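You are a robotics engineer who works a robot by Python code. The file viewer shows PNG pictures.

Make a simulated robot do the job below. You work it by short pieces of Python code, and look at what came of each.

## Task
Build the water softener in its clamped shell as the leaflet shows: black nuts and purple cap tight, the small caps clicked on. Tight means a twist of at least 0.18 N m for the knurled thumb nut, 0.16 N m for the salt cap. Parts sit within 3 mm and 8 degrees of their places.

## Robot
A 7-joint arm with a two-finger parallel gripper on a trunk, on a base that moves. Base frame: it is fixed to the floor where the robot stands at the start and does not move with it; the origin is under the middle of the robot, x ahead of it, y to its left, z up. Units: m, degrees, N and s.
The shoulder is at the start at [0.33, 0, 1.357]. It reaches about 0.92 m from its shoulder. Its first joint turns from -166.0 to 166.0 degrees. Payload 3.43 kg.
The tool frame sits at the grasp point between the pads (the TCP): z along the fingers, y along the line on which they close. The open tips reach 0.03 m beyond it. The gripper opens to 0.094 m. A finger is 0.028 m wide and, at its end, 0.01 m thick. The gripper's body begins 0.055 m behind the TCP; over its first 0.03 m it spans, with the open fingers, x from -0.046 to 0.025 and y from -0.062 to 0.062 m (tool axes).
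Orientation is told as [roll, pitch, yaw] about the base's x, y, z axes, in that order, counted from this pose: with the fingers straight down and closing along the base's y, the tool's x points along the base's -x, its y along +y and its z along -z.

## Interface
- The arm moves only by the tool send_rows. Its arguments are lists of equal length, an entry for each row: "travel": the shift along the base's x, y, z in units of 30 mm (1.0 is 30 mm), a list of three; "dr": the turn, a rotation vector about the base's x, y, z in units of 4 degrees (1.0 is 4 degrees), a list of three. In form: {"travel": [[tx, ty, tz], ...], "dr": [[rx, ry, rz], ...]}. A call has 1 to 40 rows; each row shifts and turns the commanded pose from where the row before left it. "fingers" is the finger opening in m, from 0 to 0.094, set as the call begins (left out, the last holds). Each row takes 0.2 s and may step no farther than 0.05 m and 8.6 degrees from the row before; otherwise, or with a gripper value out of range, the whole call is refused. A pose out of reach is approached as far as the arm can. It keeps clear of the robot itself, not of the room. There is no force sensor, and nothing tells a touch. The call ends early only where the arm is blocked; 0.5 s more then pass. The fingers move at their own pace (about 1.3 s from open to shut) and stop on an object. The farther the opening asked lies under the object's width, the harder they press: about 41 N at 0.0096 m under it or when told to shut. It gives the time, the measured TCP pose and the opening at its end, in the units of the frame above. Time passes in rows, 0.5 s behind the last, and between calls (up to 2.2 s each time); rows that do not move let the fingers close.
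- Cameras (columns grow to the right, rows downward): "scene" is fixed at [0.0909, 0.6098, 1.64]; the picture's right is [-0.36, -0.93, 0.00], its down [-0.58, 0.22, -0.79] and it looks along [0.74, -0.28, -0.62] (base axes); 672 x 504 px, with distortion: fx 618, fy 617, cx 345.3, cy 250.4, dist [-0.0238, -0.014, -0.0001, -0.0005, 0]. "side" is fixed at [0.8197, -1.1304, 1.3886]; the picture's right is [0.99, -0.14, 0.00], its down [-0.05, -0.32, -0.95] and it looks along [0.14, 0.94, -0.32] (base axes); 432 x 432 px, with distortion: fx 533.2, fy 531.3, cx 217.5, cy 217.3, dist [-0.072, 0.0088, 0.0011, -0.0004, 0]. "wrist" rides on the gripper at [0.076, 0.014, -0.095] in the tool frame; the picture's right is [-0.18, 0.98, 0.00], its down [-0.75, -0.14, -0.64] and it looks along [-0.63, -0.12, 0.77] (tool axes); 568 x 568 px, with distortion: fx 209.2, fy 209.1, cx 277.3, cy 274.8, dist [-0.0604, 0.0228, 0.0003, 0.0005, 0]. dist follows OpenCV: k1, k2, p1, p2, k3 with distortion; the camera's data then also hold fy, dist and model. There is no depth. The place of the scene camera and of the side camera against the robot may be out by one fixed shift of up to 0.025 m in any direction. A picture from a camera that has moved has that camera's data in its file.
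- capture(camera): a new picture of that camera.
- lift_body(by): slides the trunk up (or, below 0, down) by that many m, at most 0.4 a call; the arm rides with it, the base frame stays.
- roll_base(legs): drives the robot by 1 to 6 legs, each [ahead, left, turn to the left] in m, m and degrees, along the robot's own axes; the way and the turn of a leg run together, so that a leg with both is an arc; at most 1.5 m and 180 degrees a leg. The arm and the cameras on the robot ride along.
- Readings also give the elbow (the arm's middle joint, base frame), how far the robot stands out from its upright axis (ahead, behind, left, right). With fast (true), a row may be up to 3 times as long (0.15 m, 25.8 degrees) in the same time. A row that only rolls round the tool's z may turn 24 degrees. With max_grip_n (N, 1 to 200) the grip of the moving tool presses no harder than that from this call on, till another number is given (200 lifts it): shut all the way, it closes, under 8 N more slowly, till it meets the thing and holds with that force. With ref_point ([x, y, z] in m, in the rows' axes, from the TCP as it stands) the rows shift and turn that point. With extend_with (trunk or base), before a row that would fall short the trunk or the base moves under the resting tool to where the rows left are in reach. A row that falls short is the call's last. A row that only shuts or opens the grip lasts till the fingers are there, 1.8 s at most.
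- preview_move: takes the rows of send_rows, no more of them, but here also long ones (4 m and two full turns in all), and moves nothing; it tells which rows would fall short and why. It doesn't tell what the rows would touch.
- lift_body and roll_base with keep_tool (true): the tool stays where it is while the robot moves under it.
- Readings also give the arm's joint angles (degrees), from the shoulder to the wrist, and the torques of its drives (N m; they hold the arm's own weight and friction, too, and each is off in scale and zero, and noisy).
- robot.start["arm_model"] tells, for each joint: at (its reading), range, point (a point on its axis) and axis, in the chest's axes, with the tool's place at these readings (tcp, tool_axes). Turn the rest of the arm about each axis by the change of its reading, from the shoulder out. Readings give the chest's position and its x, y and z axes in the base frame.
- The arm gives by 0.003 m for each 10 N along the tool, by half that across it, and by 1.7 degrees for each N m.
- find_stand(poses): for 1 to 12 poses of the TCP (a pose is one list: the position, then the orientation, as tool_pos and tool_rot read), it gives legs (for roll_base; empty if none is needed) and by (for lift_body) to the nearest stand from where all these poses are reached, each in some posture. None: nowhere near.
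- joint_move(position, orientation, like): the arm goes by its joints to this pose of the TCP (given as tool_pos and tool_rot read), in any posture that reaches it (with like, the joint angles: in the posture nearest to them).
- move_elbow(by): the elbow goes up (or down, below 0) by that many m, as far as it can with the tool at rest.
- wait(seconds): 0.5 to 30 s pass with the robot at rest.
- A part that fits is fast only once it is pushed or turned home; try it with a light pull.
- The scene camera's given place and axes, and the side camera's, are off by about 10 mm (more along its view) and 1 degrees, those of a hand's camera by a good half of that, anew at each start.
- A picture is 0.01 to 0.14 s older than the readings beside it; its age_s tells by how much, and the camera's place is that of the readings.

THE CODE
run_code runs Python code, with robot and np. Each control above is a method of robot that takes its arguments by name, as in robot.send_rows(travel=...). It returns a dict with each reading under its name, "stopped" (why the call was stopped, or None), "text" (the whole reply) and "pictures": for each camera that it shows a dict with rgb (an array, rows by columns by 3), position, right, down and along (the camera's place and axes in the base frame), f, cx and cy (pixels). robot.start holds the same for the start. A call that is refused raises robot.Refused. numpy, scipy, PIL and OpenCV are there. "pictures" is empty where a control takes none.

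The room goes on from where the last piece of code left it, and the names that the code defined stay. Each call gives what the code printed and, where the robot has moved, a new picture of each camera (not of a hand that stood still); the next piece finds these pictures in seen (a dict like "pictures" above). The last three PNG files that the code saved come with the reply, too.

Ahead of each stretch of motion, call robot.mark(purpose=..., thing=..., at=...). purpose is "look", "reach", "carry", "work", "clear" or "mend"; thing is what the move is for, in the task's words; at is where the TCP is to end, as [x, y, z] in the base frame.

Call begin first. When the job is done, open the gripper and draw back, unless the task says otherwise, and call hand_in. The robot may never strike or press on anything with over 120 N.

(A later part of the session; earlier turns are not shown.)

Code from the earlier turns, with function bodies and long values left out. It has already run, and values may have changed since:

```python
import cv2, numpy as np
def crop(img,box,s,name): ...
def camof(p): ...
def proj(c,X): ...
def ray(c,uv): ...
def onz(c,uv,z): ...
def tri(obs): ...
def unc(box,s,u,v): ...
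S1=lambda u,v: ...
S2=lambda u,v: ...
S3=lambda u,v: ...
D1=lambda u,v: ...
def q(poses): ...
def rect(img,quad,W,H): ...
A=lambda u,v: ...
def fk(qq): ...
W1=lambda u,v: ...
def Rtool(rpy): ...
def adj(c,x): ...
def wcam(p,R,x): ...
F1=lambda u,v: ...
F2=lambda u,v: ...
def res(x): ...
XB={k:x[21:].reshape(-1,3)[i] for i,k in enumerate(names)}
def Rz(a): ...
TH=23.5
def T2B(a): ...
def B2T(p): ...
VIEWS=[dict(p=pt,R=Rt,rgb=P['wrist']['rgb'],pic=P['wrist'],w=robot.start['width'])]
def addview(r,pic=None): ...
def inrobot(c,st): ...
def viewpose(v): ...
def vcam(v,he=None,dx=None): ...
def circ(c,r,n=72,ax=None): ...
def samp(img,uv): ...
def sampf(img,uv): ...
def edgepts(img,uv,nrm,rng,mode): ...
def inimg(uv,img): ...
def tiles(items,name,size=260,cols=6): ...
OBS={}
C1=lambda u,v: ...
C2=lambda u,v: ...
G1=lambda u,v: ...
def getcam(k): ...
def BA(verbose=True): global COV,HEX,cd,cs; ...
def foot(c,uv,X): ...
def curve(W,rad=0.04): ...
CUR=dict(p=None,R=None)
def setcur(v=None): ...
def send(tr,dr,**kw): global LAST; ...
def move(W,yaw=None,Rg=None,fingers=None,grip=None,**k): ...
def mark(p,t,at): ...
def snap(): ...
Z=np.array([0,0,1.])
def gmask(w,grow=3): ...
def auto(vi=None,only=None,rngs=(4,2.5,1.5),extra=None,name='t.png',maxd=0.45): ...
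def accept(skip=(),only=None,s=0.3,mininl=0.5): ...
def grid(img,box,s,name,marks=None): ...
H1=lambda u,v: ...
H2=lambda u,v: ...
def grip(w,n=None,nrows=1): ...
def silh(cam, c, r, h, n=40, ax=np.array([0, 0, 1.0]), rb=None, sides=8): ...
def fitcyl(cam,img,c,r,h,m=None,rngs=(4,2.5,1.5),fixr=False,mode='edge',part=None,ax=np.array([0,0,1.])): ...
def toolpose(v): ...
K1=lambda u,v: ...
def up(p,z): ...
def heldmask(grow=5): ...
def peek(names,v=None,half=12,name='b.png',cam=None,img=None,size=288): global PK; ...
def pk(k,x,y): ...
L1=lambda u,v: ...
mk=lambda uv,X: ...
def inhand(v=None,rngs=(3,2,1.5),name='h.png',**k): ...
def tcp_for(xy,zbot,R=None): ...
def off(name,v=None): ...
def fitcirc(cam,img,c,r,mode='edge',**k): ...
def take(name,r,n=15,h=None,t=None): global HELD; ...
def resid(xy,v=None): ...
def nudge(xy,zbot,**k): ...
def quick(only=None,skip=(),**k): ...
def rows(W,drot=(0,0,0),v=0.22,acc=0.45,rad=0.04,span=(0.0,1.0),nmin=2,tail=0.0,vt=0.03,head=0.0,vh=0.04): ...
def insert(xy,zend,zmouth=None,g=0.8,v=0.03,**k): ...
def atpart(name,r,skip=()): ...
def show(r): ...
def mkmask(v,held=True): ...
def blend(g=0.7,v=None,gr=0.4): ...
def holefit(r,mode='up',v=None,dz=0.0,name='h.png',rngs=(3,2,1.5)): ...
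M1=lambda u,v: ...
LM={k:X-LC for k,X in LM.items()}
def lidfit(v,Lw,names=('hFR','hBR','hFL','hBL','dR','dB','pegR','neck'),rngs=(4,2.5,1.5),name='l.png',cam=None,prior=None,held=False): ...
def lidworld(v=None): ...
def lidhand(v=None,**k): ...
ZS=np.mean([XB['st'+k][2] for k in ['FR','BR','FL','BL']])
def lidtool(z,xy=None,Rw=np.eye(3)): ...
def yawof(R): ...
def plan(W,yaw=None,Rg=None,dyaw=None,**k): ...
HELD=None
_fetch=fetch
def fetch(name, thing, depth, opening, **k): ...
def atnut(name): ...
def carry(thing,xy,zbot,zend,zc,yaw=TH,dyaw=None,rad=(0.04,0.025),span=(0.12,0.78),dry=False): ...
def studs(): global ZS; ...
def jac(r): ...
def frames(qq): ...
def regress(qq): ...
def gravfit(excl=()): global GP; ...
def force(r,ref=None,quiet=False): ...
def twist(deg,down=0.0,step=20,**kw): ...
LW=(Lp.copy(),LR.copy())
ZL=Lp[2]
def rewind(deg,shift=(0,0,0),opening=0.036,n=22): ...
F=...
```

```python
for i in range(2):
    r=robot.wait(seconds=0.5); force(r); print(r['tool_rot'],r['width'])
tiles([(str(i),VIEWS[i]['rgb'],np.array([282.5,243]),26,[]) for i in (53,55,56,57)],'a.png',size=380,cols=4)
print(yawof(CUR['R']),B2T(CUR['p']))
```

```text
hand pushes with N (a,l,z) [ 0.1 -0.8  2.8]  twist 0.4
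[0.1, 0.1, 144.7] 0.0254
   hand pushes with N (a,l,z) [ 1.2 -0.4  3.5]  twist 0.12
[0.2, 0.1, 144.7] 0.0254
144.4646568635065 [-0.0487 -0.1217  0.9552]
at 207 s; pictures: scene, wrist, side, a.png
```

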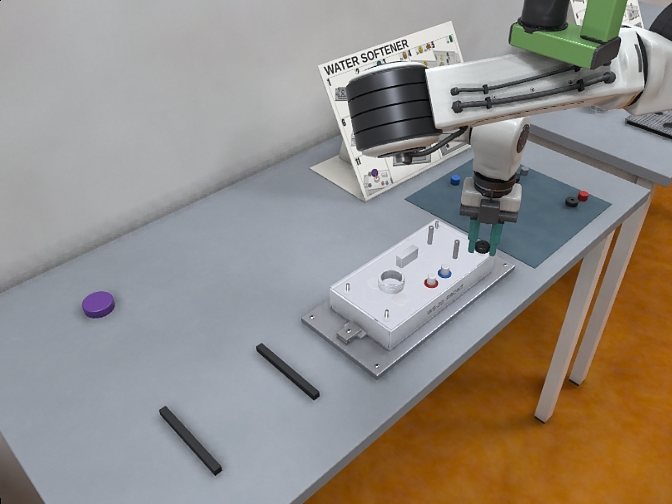

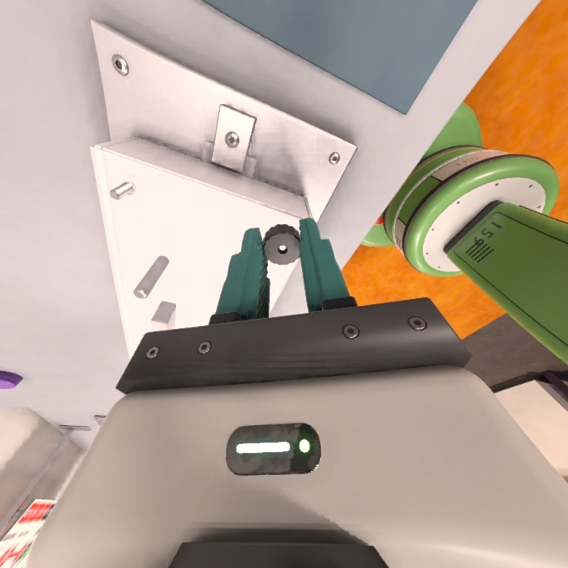

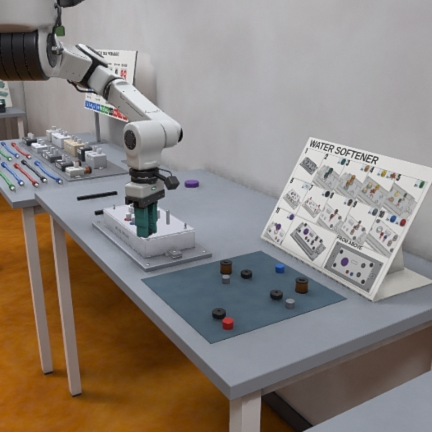

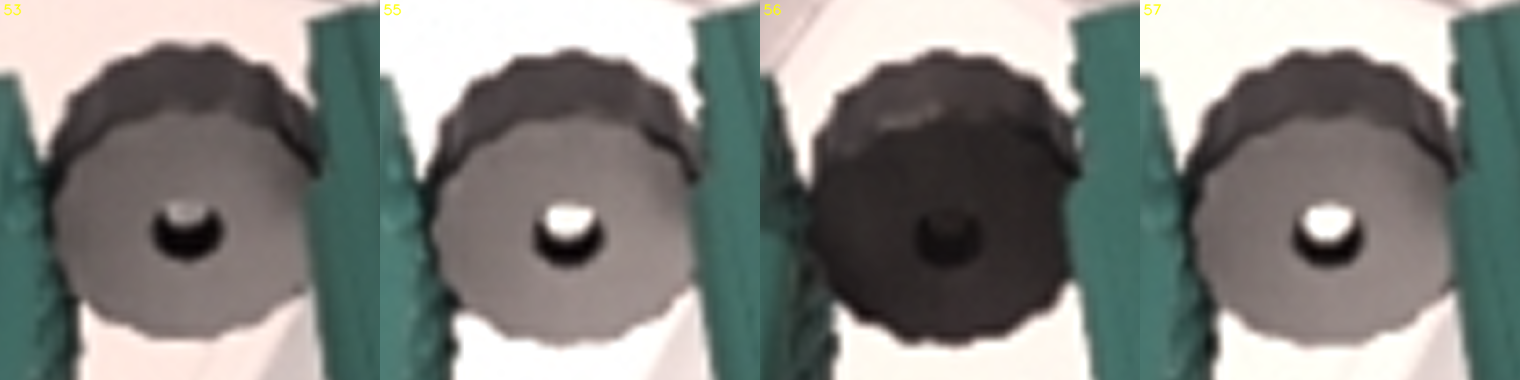

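```python
print(B2T(XB['nut2']),B2T(XB['red']))
kw=dict(zc=1.01,dyaw=160,span=(0.06,0.8))
_fetch('nut2','black thumb nut',0.0105,0.036,dry=True,**kw)
v=fetch('nut2','black thumb nut',0.0105,0.036,rel=0.036,relthing='black thumb nut',**kw)
atnut('nut2')
```

```text
[-0.0528 -0.458   0.8759] [-0.058  -0.4981  0.8757]
33 every row is in reach
t 207.5 T [-0.0492 -0.1213  0.956 ] rot [0.2, 0.1, 144.7] w 0.0356 elb [-0.08  0.17  1.31] q [-58.7, 85.8, 125.5, 129.7, -62.4, -66.4, 160.4] tq [0.27, 10.24, -9.97, 3.08, -0.99, 0.04, 0.04] stop None
   read-cmd mm [-0.5  0.1  0.8]
t 214.4 T [-0.0539 -0.4586  0.8951] rot [0.2, 0.1, -55.4] w 0.0356 elb [-0.03 -0.13  1.09] q [-7.9, 44.0, 89.0, 97.4, -44.2, -96.1, -7.9] tq [0.5, 9.64, -11.05, 4.88, -1.08, 0.05, -0.06] stop None
   read-cmd mm [-0.7 -0.9 -0.3]
view 58 cam-cmd mm [-2.1 -0.7 -1. ] rot [  0.16   0.16 -55.21]
nut2 r3.0 d[-0.8  0.2] i1.00; nut3 r3.1 d[-0.8  0.3] i1.00; grey2 r9.0 d[-1.   0.5] i0.96; 
true-cmd T mm [-1.57  0.07 -0.94] map in tool [-0.34  1.37 18.5 ]
at 214 s; pictures: scene, wrist, side, t.png, a.png
```

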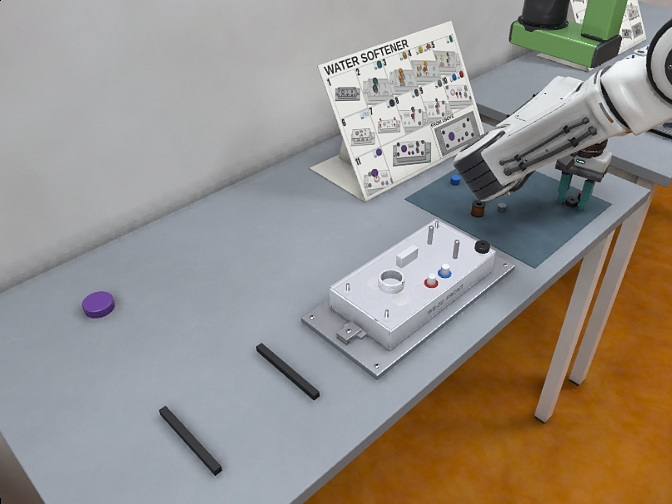

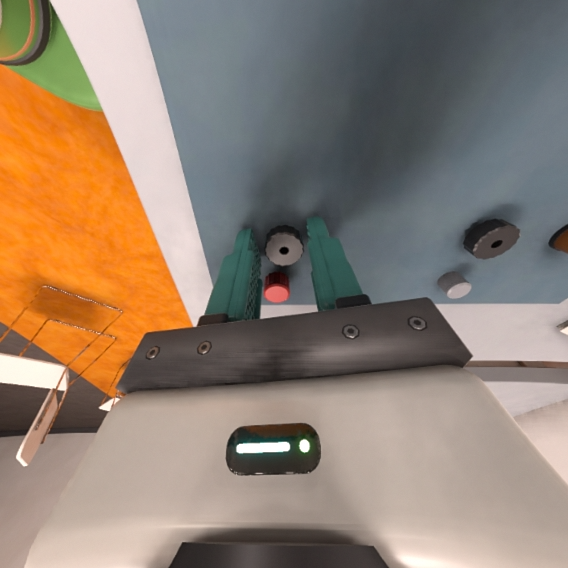

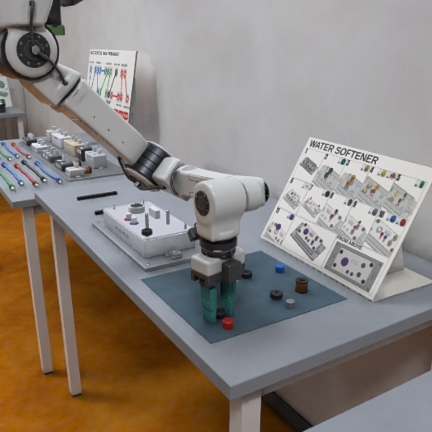

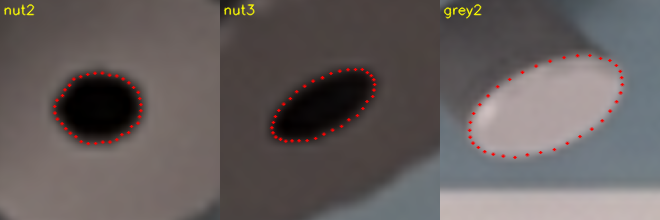

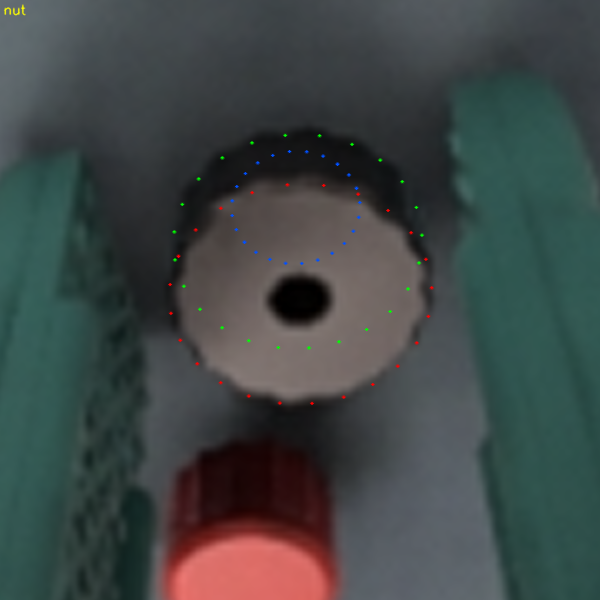

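```python
blend(0.4)
take('nut2',0.0137,n=21); HELD['t'][1]=0.0003
carry('black thumb nut',XB['SBL'],ZS+0.03,ZL,0.985,dyaw=175,rad=(0.05,0.02),span=(0.06,0.85))
v=snap(); t=holefit(0.0031); HELD['t'][:2]=t[:2]
LIDW={}
def lidpts():
    for k in LM: XB[k+'_']=LW[0]+LW[1]@LM[k]
lidpts()
peek(['stBL','stFL','scBL','clL','post1_','post2_','pegB_','pegR_'],half=14)
```

```text
t 215.8 T [-0.053  -0.4573  0.895 ] rot [0.2, 0.1, -55.4] w 0.026 elb [-0.03 -0.12  1.09] q [-8.0, 44.1, 89.0, 97.6, -44.3, -96.2, -7.9] tq [1.02, 9.08, -10.92, 4.81, -1.06, 0.05, 0.03] stop None
   read-cmd mm [ 0.2  0.8 -0. ]
{'t': array([-0.0003, -0.0001,  0.0185]), 'r': 0.0137, 'h': np.float64(0.01619092163578051)}
t 222.8 T [0.0467 0.119  0.9984] rot [0.0, 0.0, 119.5] w 0.026 elb [-0.27  0.2   1.18] q [-92.8, 60.4, 88.7, 103.4, -61.3, -97.6, -104.5] tq [0.37, 11.27, -12.75, 4.05, -1.04, 0.01, -0.08] stop None
   read-cmd mm [-0.1 -3.4  0.2]
view 59 cam-cmd mm [ 0.8 -0.7  0.5] rot [  0.01   0.17 119.69]
top in hand [-0.8   0.57 18.5 ] r 3.07 inl 1.00
at 223 s; pictures: scene, wrist, side, h.png, b.png
```

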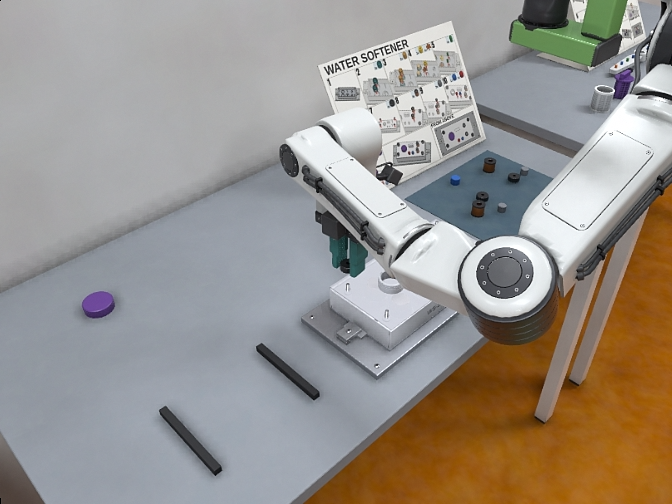

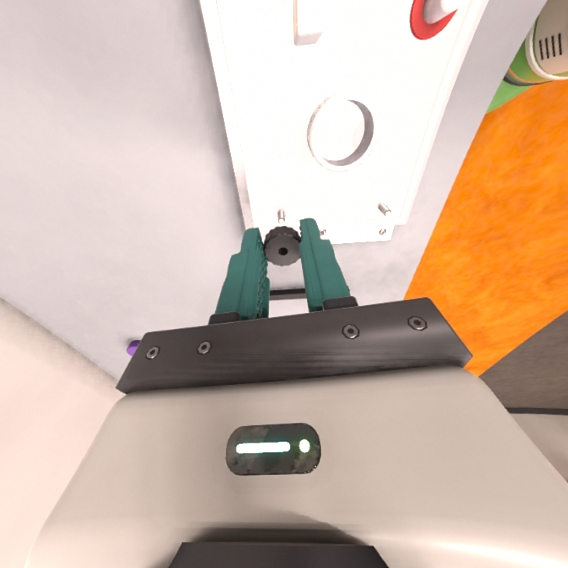

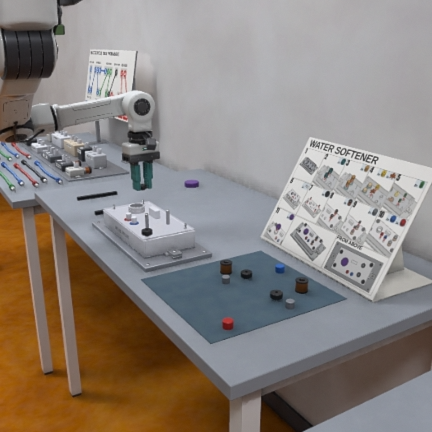

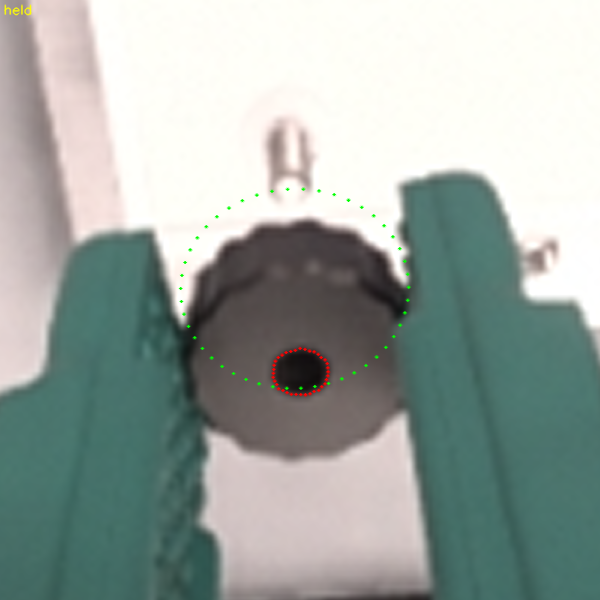

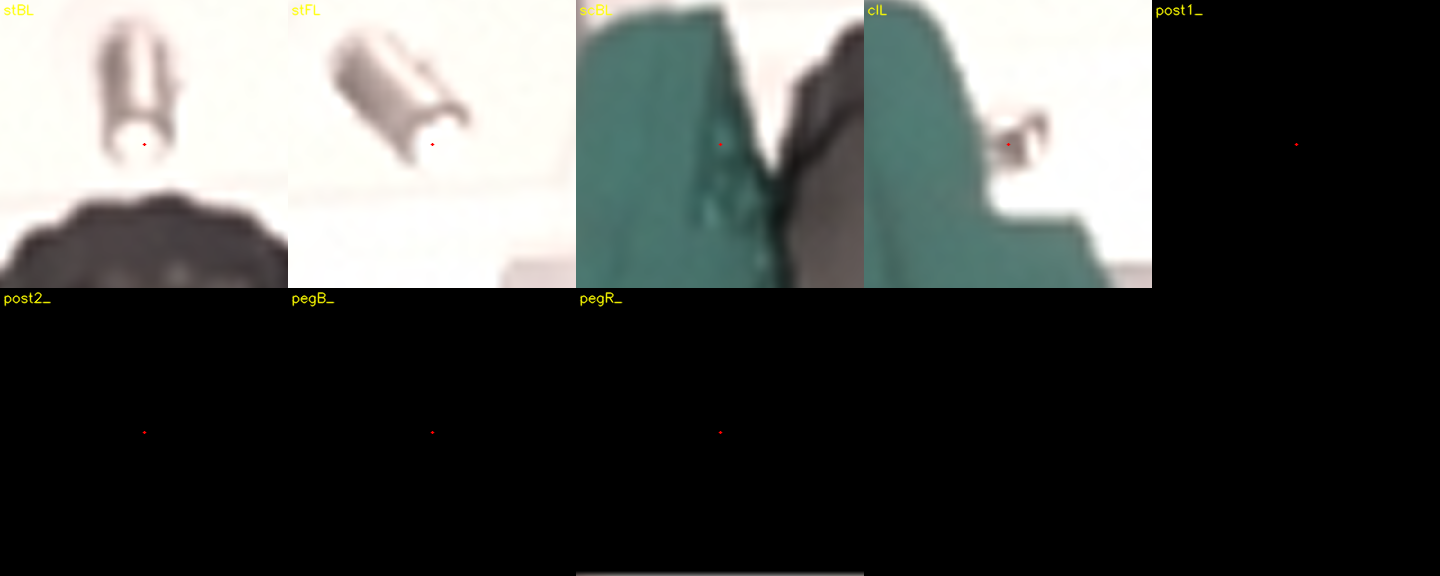

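```python
vi=len(VIEWS)-1
for k,a in dict(stBL=(140,146),stFL=(441,146),clL=(1012,150)).items(): OBS[(vi,k)]=(pk(k,*a),0.35)
BA(0); studs(); off('SBL'); print(v['dx']*1000)
def seatnut(S,g=0.7,over=0.0015):
    blend(g,gr=0.6); Rg=Rtool([0,0,yawof(CUR['R'])])
    mark('carry','black thumb nut',tcp_for(S,ZL+0.004,Rg))
    r=move([tcp_for(S,ZS+0.012,Rg),tcp_for(S,ZL+over,Rg)],Rg=Rg,v=0.06,acc=0.15,rad=0.004,tail=0.016,vt=0.02,span=(0,0.35))
    F,T=force(r); print('gap by reading %.1f'%((r['tool_pos'][2]-HELD['t'][2]-HELD['h']-ZL)*1000)); v=snap(); holefit(0.0031); return F
F=seatnut(XB['SBL']); v=VIEWS[-1]
peek(['stFL','scFL','clL'],half=14)
```

```text
part bottom - SBL mm [ 0.12 -0.64 29.85]
[ 0.0338  0.0984 -0.5606 -0.1419 -0.8996 -0.1179]
t 224.8 T [0.049  0.1212 0.961 ] rot [0.2, 0.1, 119.5] w 0.0261 elb [-0.27  0.19  1.16] q [-93.1, 58.3, 91.9, 100.3, -58.6, -94.0, -102.8] tq [-0.29, 9.72, -11.74, 2.29, 0.29, 0.55, -0.1] stop None
   read-cmd mm [ 0.6 -0.2  4.5]
   hand pushes with N (a,l,z) [ 3.2  3.3 -8.5]  twist -0.04
gap by reading 6.0
view 60 cam-cmd mm [ 0.9 -0.1  3.4] rot [  0.21   0.13 119.62]
top in hand [-0.91  0.55 18.5 ] r 3.07 inl 1.00
at 225 s; pictures: scene, wrist, side, h.png, b.png
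```

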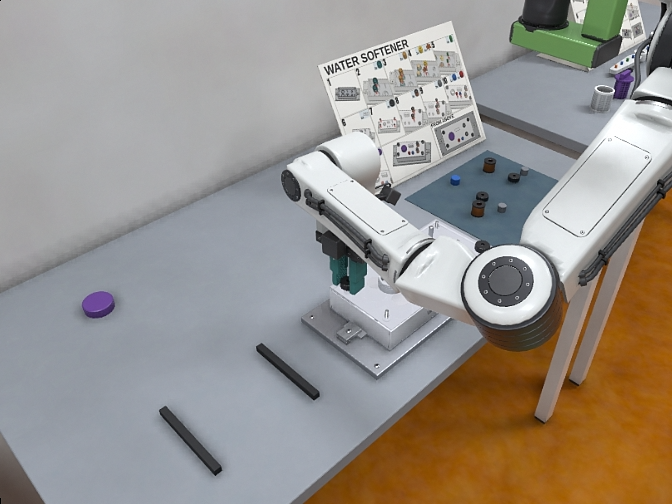

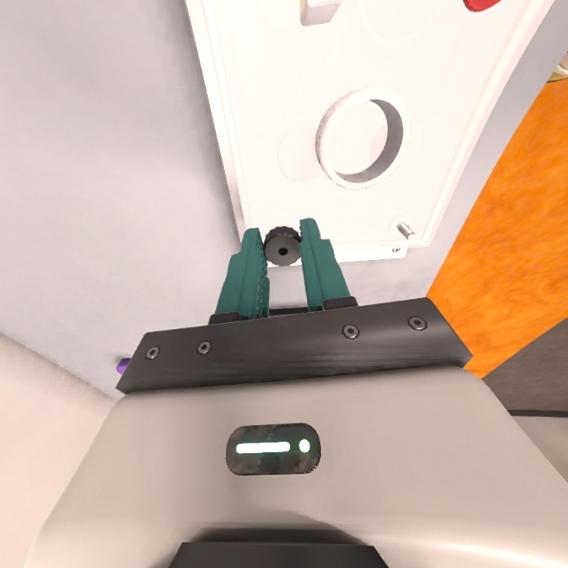

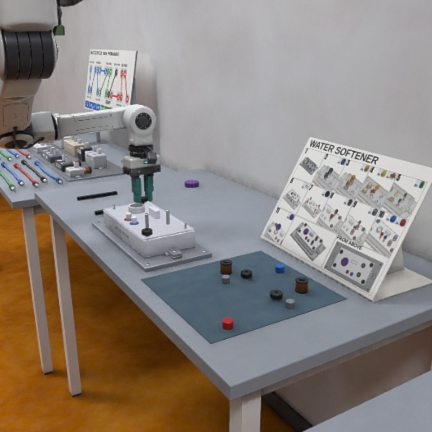

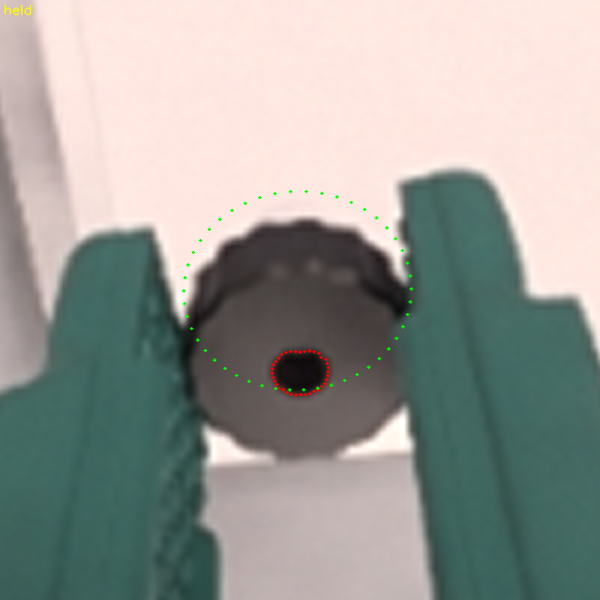

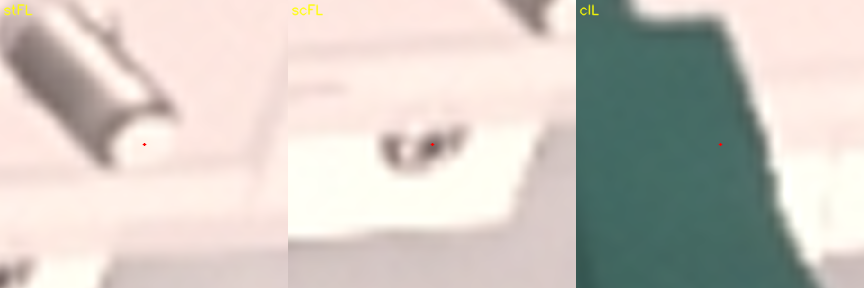

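```python
def stroke(deg,shift=None,step=23.5,**kw):
    tr=[];dr=[]; s=np.sign(deg); d=abs(deg)
    if shift is not None: tr.append((Rz(TH)@np.array(shift)/0.03).tolist()); dr.append([0,0,-s*8/4]); d-=8
    n=int(np.ceil(d/step)); r=send(tr+[[0,0,0]]*n,dr+[[0,0,-s*d/n/4]]*n,**kw); F,T=force(r); return F,T
def knurl(v=None):
    # phase of the knurl's outline in the hand, to see slip
    v=v or VIEWS[-1]; return v['rgb']
def back(deg,shift=None,opening=0.036,n=21):
    grip(opening); stroke(-deg,shift); r=grip(0.0,n); return force(r)
TOT=0
mark('work','black thumb nut',CUR['p'])
d=160-LAST['joint angles'][6]+5
F,T=stroke(d,shift=(-0.0005,0.00035,0)); TOT+=d
v=snap(); holefit(0.0031,name='a.png'); print('total',TOT)
```

```text
t 227.9 T [0.0489 0.1211 0.9585] rot [0.1, 0.2, -148.0] w 0.0261 elb [-0.23  0.24  1.3 ] q [-84.9, 83.9, 115.1, 98.6, -79.4, -66.2, 154.0] tq [-0.67, 12.29, -8.27, 1.26, -0.59, -0.46, 0.03] stop None
   read-cmd mm [ 1.1 -0.5  2. ]
   hand pushes with N (a,l,z) [-2.8 -0.3 -9.6]  twist 0.08
view 61 cam-cmd mm [-0.1  2.3  1.9] rot [   0.09    0.22 -147.79]
top in hand [-0.9   0.54 18.5 ] r 3.07 inl 0.69
total 267.8
at 228 s; pictures: scene, wrist, side, a.png
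```

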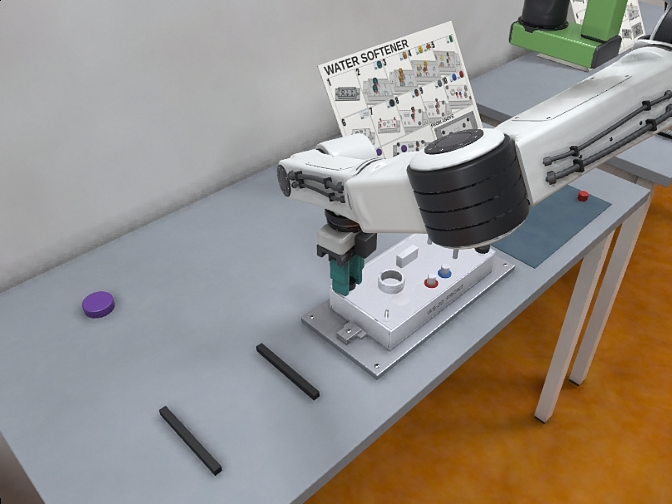

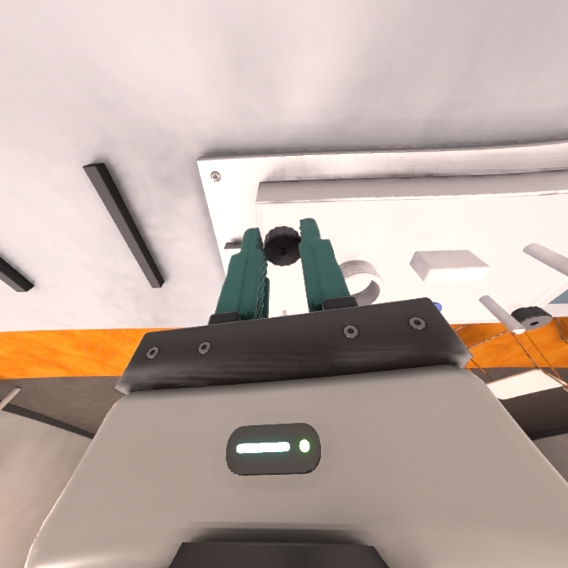

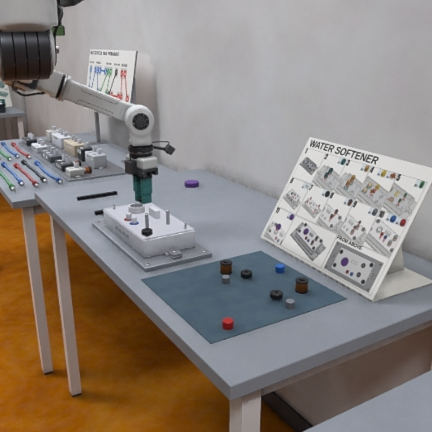

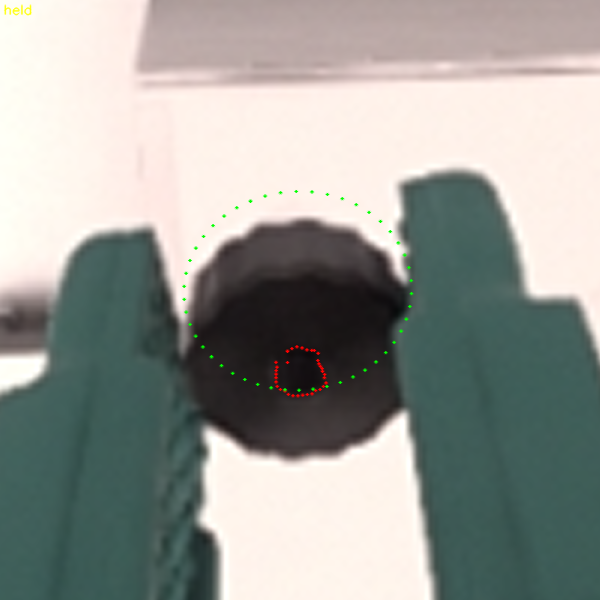

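```python
def runstrokes(n,deg=325):
    global TOT
    for i in range(n):
        back(deg-(0 if i else 3)); F,T=stroke(deg); TOT+=deg
        if LAST['stopped'] or T>0.2: print('early stop'); break
    v=snap(); holefit(0.0031,name='a.png'); print('total',TOT)
runstrokes(3)
```

```text
t 228.7 T [0.0481 0.1217 0.9572] rot [0.1, -0.5, -148.4] w 0.0359 elb [-0.23  0.24  1.3 ] q [-84.7, 83.9, 115.3, 98.4, -79.7, -66.5, 154.5] tq [0.36, 13.38, -13.48, 1.48, -1.1, -0.11, -0.05] stop None
   read-cmd mm [ 0.1 -0.2  0.7]
t 232.0 T [0.0485 0.1229 0.9569] rot [0.2, -0.3, 174.0] w 0.0359 elb [-0.28  0.15  1.1 ] q [-94.0, 45.5, 80.4, 101.4, -46.7, -105.2, -148.4] tq [0.1, 9.87, -11.24, 4.51, -1.09, -0.06, -0.02] stop None
   read-cmd mm [0.  1.  0.4]
   hand pushes with N (a,l,z) [-0.2  0.1  0.6]  twist 0.03
t 233.4 T [0.0477 0.1222 0.9572] rot [0.0, -0.3, 173.6] w 0.0256 elb [-0.28  0.15  1.1 ] q [-94.2, 45.5, 80.6, 101.6, -46.6, -105.0, -147.9] tq [-0.43, 9.58, -10.53, 4.95, -0.94, 0.06, -0.04] stop None
   read-cmd mm [-0.5  0.1  0.7]
   hand pushes with N (a,l,z) [ 0.3  0.4 -0.2]  twist 0.01
t 236.6 T [0.0482 0.123  0.9557] rot [0.4, -0.2, -151.4] w 0.0256 elb [-0.23  0.24  1.3 ] q [-84.8, 83.9, 115.5, 98.4, -79.8, -66.0, 157.6] tq [0.9, 13.71, -15.33, 1.48, -1.06, 0.04, 0.01] stop None
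   read-cmd mm [-0.3  1.  -0.8]
   hand pushes with N (a,l,z) [0.4 0.1 2.7]  twist 0.07
t 237.4 T [0.0484 0.1218 0.9564] rot [0.3, -0.2, -151.4] w 0.0359 elb [-0.23  0.24  1.3 ] q [-84.7, 83.9, 115.4, 98.3, -79.8, -66.1, 157.7] tq [0.95, 12.61, -13.34, 0.73, -1.05, 0.05, 0.09] stop None
   read-cmd mm [ 0.4 -0.  -0.1]
t 240.6 T [0.049  0.1229 0.9571] rot [0.2, -0.5, 173.9] w 0.0359 elb [-0.28  0.15  1.11] q [-94.0, 46.5, 81.4, 101.3, -47.6, -104.4, -148.9] tq [-0.15, 9.4, -10.8, 4.27, -1.16, 0.02, -0.1] stop None
   read-cmd mm [0.5 1.2 0.6]
   hand pushes with N (a,l,z) [ 0.1 -0.5 -0.8]  twist -0.05
t 241.5 T [0.049  0.1225 0.9566] rot [0.2, -0.3, 173.7] w 0.0259 elb [-0.28  0.15  1.11] q [-94.1, 46.5, 81.4, 101.2, -47.7, -104.3, -148.8] tq [0.03, 9.87, -12.15, 5.2, -1.08, -0.02, -0.13] stop None
   read-cmd mm [0.6 0.9 0.1]
   hand pushes with N (a,l,z) [0.  0.5 2.4]  twist -0.07
t 245.4 T [0.0475 0.123  0.957 ] rot [0.2, -0.4, -151.2] w 0.0259 elb [-0.23  0.24  1.3 ] q [-84.5, 84.0, 115.8, 98.3, -79.8, -65.9, 157.2] tq [-0.01, 15.56, -17.72, 1.65, -1.71, 0.02, -0.05] stop None
   read-cmd mm [-0.9  0.7  0.5]
   hand pushes with N (a,l,z) [ 0.2 -0.2 11.1]  twist 0.0
t 247.0 T [0.0474 0.122  0.956 ] rot [0.2, -0.4, -151.2] w 0.0357 elb [-0.22  0.24  1.3 ] q [-84.5, 84.1, 115.7, 98.2, -79.9, -66.0, 157.3] tq [-0.2, 12.92, -12.26, 1.26, -0.96, 0.06, -0.12] stop None
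   read-cmd mm [-0.6 -0.2 -0.5]
t 250.3 T [0.0469 0.1218 0.9563] rot [0.3, 0.0, 173.9] w 0.0357 elb [-0.28  0.15  1.11] q [-94.4, 46.9, 82.0, 101.2, -48.3, -103.5, -149.2] tq [0.03, 10.21, -10.57, 4.47, -1.09, 0.01, 0.02] stop None
   read-cmd mm [-1.  -0.6 -0.2]
   hand pushes with N (a,l,z) [ 0.  -0.2 -0.4]  twist 0.08
t 251.6 T [0.0474 0.1217 0.9563] rot [0.1, -0.2, 173.9] w 0.0259 elb [-0.27  0.15  1.1 ] q [-94.0, 47.0, 82.0, 101.1, -48.2, -103.8, -149.4] tq [-0.43, 10.09, -12.31, 5.17, -1.01, 0.18, 0.01] stop None
   read-cmd mm [-0.5 -0.5 -0.2]
   hand pushes with N (a,l,z) [0.9 0.9 2.5]  twist 0.07
t 255.0 T [0.0489 0.1211 0.9552] rot [-0.1, -0.4, -151.2] w 0.0259 elb [-0.23  0.24  1.3 ] q [-85.1, 82.6, 114.7, 98.2, -78.4, -67.2, 157.4] tq [0.64, 15.4, -17.2, 1.68, -1.28, 0.0, -0.13] stop None
   read-cmd mm [ 1.1 -0.5 -1.3]
   hand pushes with N (a,l,z) [0.5 0.8 8.4]  twist -0.08
view 62 cam-cmd mm [-1.   2.2 -0.5] rot [  -0.04   -0.21 -151.06]
top in hand [-0.21  0.55 18.5 ] r 3.11 inl 0.93
total 1242.8
at 255 s; pictures: scene, wrist, side, a.png
```

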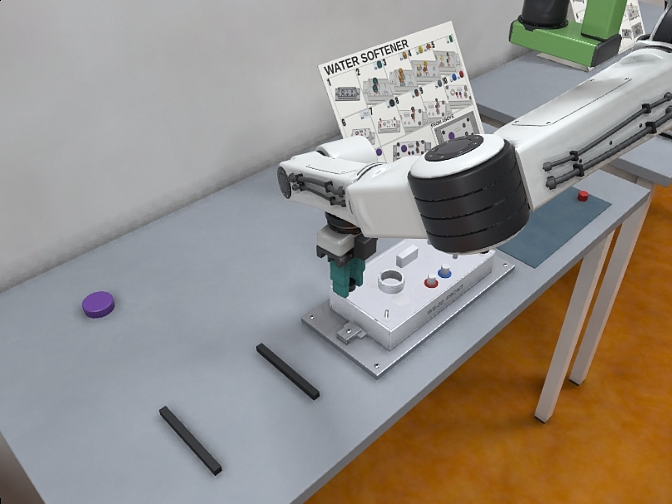

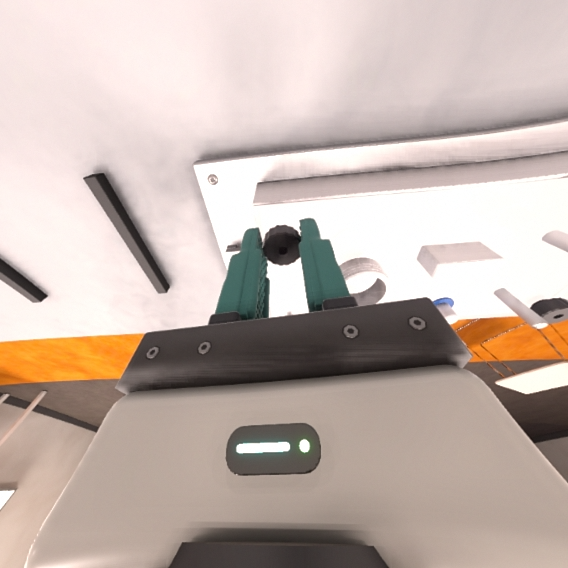

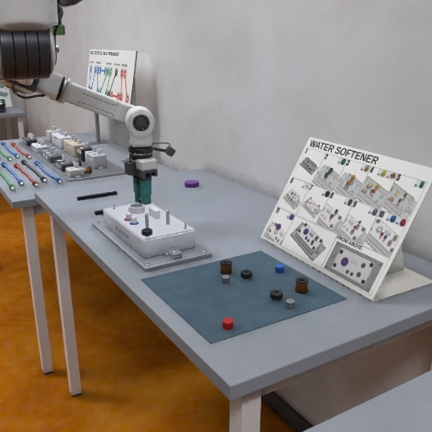

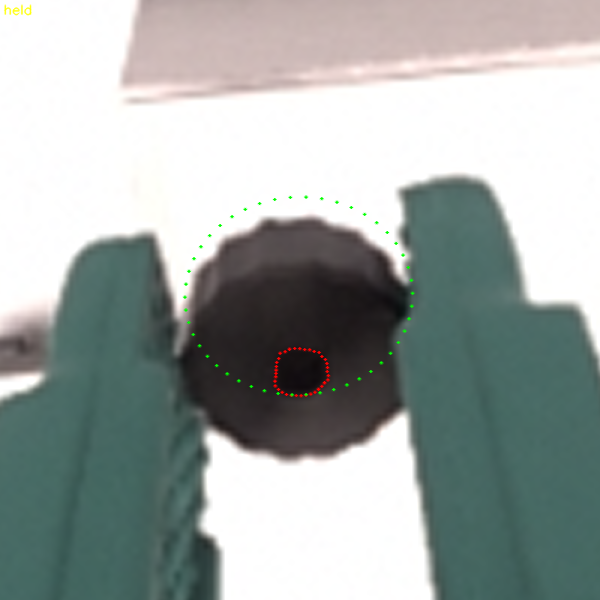

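```python
def finish(rw=310,first=170,stepd=26,need=0.25):
    global TOT
    back(rw); used=first; v0=snap(); F,T=stroke(first); TOT+=first
    while T<need and used+stepd<=rw+6:
        F,T=stroke(stepd,step=14); used+=stepd; TOT+=stepd
    v=snap(); print('total',TOT,'twist',T)
    tiles([('start',v0['rgb'],np.array([282.5,243]),26,[]),('end',v['rgb'],np.array([282.5,243]),26,[])],'a.png',size=420)
    return T
T=finish()
```

```text
t 256.3 T [0.0491 0.1223 0.9557] rot [0.0, -0.2, -151.2] w 0.0359 elb [-0.23  0.24  1.3 ] q [-85.1, 82.7, 114.6, 98.2, -78.5, -67.3, 157.5] tq [0.55, 12.72, -13.24, 0.79, -1.01, 0.05, -0.01] stop None
   read-cmd mm [ 0.8  0.7 -0.8]
t 259.6 T [0.0487 0.122  0.9552] rot [0.2, -0.3, 158.9] w 0.0359 elb [-0.28  0.16  1.12] q [-94.1, 49.0, 83.9, 101.0, -49.8, -102.2, -136.0] tq [0.62, 10.42, -10.98, 3.69, -1.13, -0.01, 0.09] stop None
   read-cmd mm [ 0.6  0.3 -1.3]
   hand pushes with N (a,l,z) [-0.  -0.5 -1.5]  twist 0.14
t 261.0 T [0.0487 0.122  0.9552] rot [0.4, -0.4, 158.9] w 0.025 elb [-0.28  0.16  1.12] q [-94.0, 49.0, 83.8, 100.9, -49.9, -102.3, -135.9] tq [0.85, 9.98, -11.76, 4.06, -0.96, -0.12, -0.06] stop None
   read-cmd mm [ 0.6  0.3 -1.3]
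   hand pushes with N (a,l,z) [-0.4  0.2 -0.7]  twist -0.01
view 63 cam-cmd mm [-0.9  1.6 -0.9] rot [  0.26  -0.41 159.12]
t 263.1 T [0.0492 0.1208 0.9559] rot [-0.1, -0.3, -11.4] w 0.025 elb [-0.25  0.23  1.24] q [-89.5, 73.1, 105.6, 98.8, -70.7, -77.7, 21.1] tq [-0.74, 13.4, -13.53, 1.88, -1.02, -0.42, -0.04] stop None
   read-cmd mm [ 1.5 -0.6 -0.6]
   hand pushes with N (a,l,z) [-1.8  1.3  1.3]  twist 0.01
t 263.8 T [0.0491 0.1208 0.9559] rot [0.0, -0.3, -37.0] w 0.025 elb [-0.25  0.23  1.25] q [-88.8, 75.0, 107.4, 98.7, -72.3, -75.5, 45.9] tq [-0.6, 13.03, -14.89, 2.45, -1.09, -0.09, 0.04] stop None
   read-cmd mm [ 1.4 -0.7 -0.6]
   hand pushes with N (a,l,z) [-0.2  0.8  2.8]  twist 0.09
t 264.7 T [0.049  0.1207 0.9559] rot [0.1, -0.2, -62.8] w 0.025 elb [-0.24  0.23  1.27] q [-87.6, 77.8, 109.9, 98.6, -74.5, -72.6, 70.7] tq [0.51, 13.28, -14.46, 1.4, -0.94, -0.14, 0.36] stop None
   read-cmd mm [ 1.4 -0.8 -0.6]
   hand pushes with N (a,l,z) [-0.2  1.   1.3]  twist 0.41
view 64 cam-cmd mm [-1.7 -0.6 -0. ] rot [  0.11  -0.09 -62.63]
total 1464.8 twist 0.4115038277103502
at 265 s; pictures: scene, wrist, side, a.png
```

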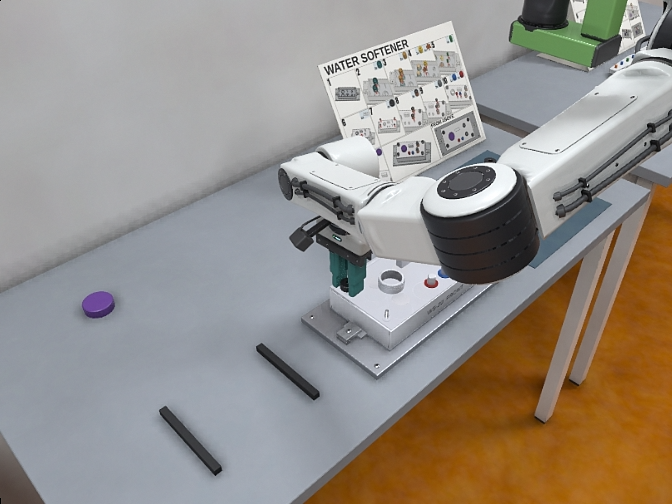

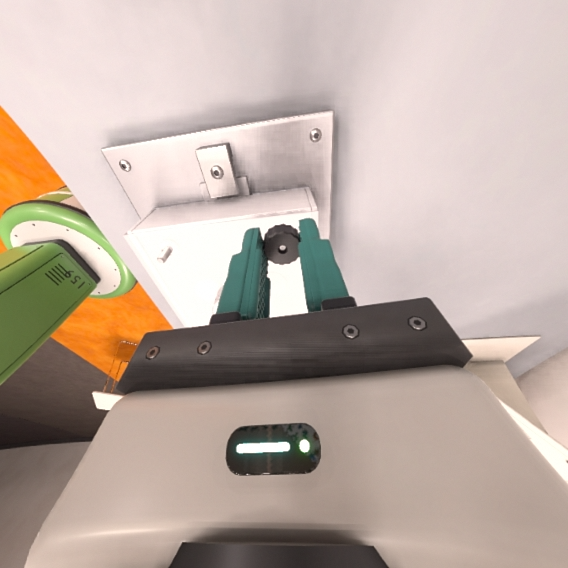

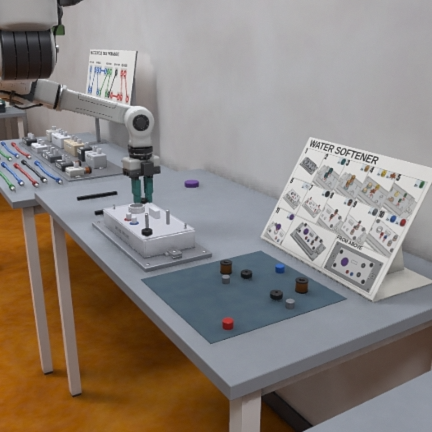

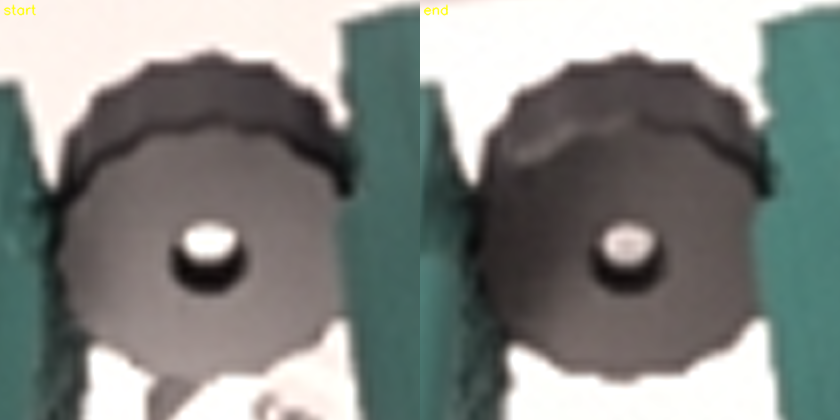

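```python
v=fetch('nut3','black thumb nut',0.0105,0.036,rel=0.036,relthing='black thumb nut',zc=1.015,yaw=TH,span=(0.1,0.75))
atnut('nut3')
```

```text
t 265.4 T [0.0482 0.1217 0.9565] rot [-0.1, -0.2, -63.1] w 0.0359 elb [-0.24  0.23  1.27] q [-87.6, 77.9, 109.8, 98.5, -74.6, -72.6, 71.0] tq [0.37, 13.03, -14.15, 1.44, -1.2, -0.07, -0.07] stop None
   read-cmd mm [ 0.2 -0.2 -0. ]
t 270.8 T [ 0.0892 -0.4524  0.8952] rot [0.3, 0.0, 23.2] w 0.0359 elb [ 0.01 -0.13  1.15] q [-5.2, 54.4, 84.6, 75.6, -54.1, -86.1, -70.0] tq [0.04, 12.77, -11.71, 3.94, -1.1, 0.08, -0.02] stop None
   read-cmd mm [-0.8 -0.3 -0.2]
view 65 cam-cmd mm [-0.6  0.2  0.2] rot [ 0.24  0.01 23.48]
nut3 r3.1 d[0.7 0.9] i1.00; nut4 r3.1 d[0.7 1.1] i1.00; grey1 r9.0 d[0.6 1.1] i1.00; 
true-cmd T mm [-0.89 -0.27 -0.08] map in tool [-0.92  0.3  19.36]
at 271 s; pictures: scene, wrist, side, t.png, a.png
```

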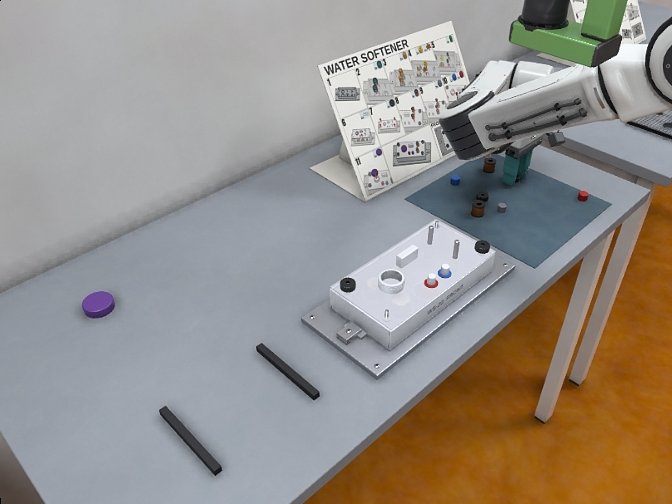

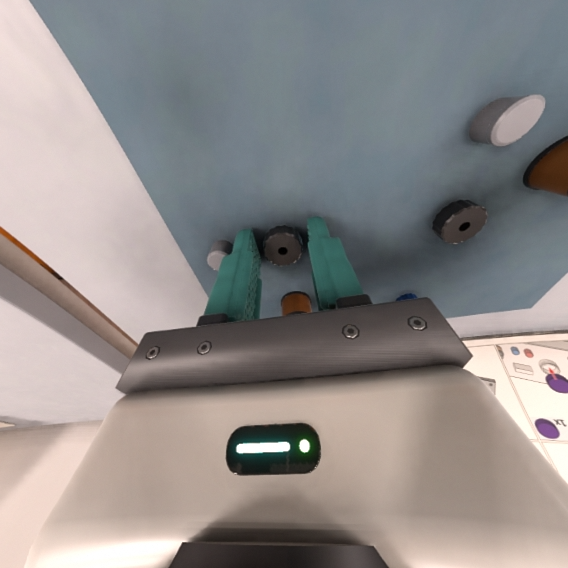

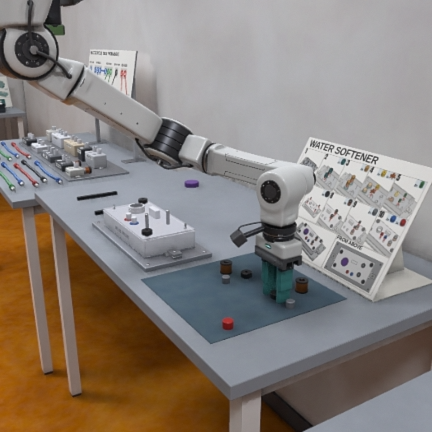

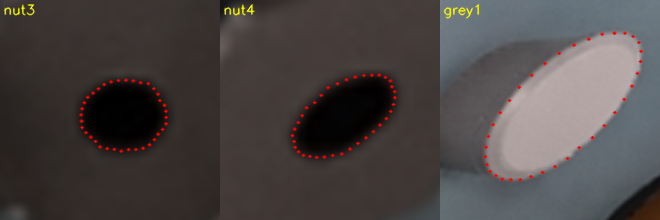

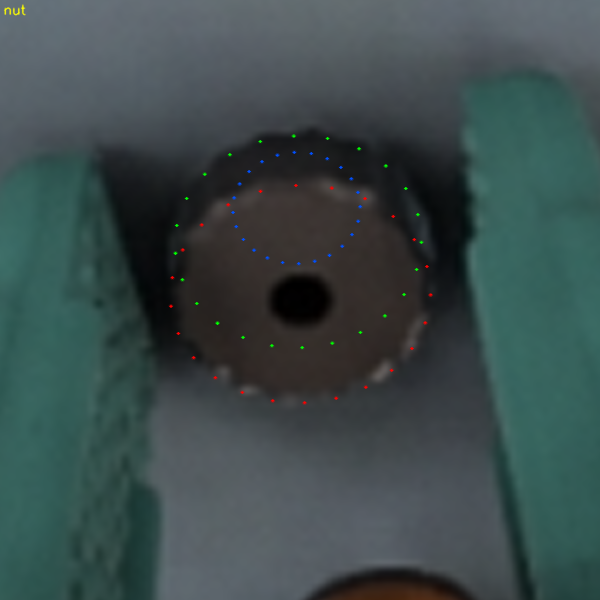

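```python
blend(0.4)
take('nut3',0.0137,n=21); HELD['t'][1]=0.0004
carry('black thumb nut',XB['SBR'],ZS+0.03,ZL,0.98,dyaw=92,rad=(0.05,0.016),span=(0.12,0.82))
v=snap(); t=holefit(0.0031); HELD['t'][:2]=t[:2]
peek(['stBR','scFR','scBR','clR','matD'],half=14)
```

```text
t 272.0 T [ 0.0898 -0.4526  0.8956] rot [0.3, 0.0, 23.2] w 0.0253 elb [ 0.01 -0.13  1.15] q [-5.3, 54.4, 84.7, 75.7, -54.1, -86.2, -70.0] tq [0.74, 12.37, -12.2, 3.3, -1.04, 0.08, -0.01] stop None
   read-cmd mm [0.2 0.1 0.3]
{'t': array([-0.0009, -0.0001,  0.0194]), 'r': 0.0137, 'h': np.float64(0.016078406825170477)}
t 276.4 T [ 0.0561 -0.1214  0.9994] rot [0.0, -0.1, 115.1] w 0.0253 elb [-0.13  0.15  1.16] q [-65.9, 58.9, 94.3, 117.1, -60.1, -100.3, -141.5] tq [0.04, 8.93, -11.43, 3.17, -1.12, 0.05, -0.01] stop None
   read-cmd mm [0.6 1.2 0.4]
view 66 cam-cmd mm [0.2 2.3 0.2] rot [  0.    -0.06 115.41]
top in hand [-1.39  0.5  19.36] r 3.12 inl 1.00
at 276 s; pictures: scene, wrist, side, h.png, b.png
```

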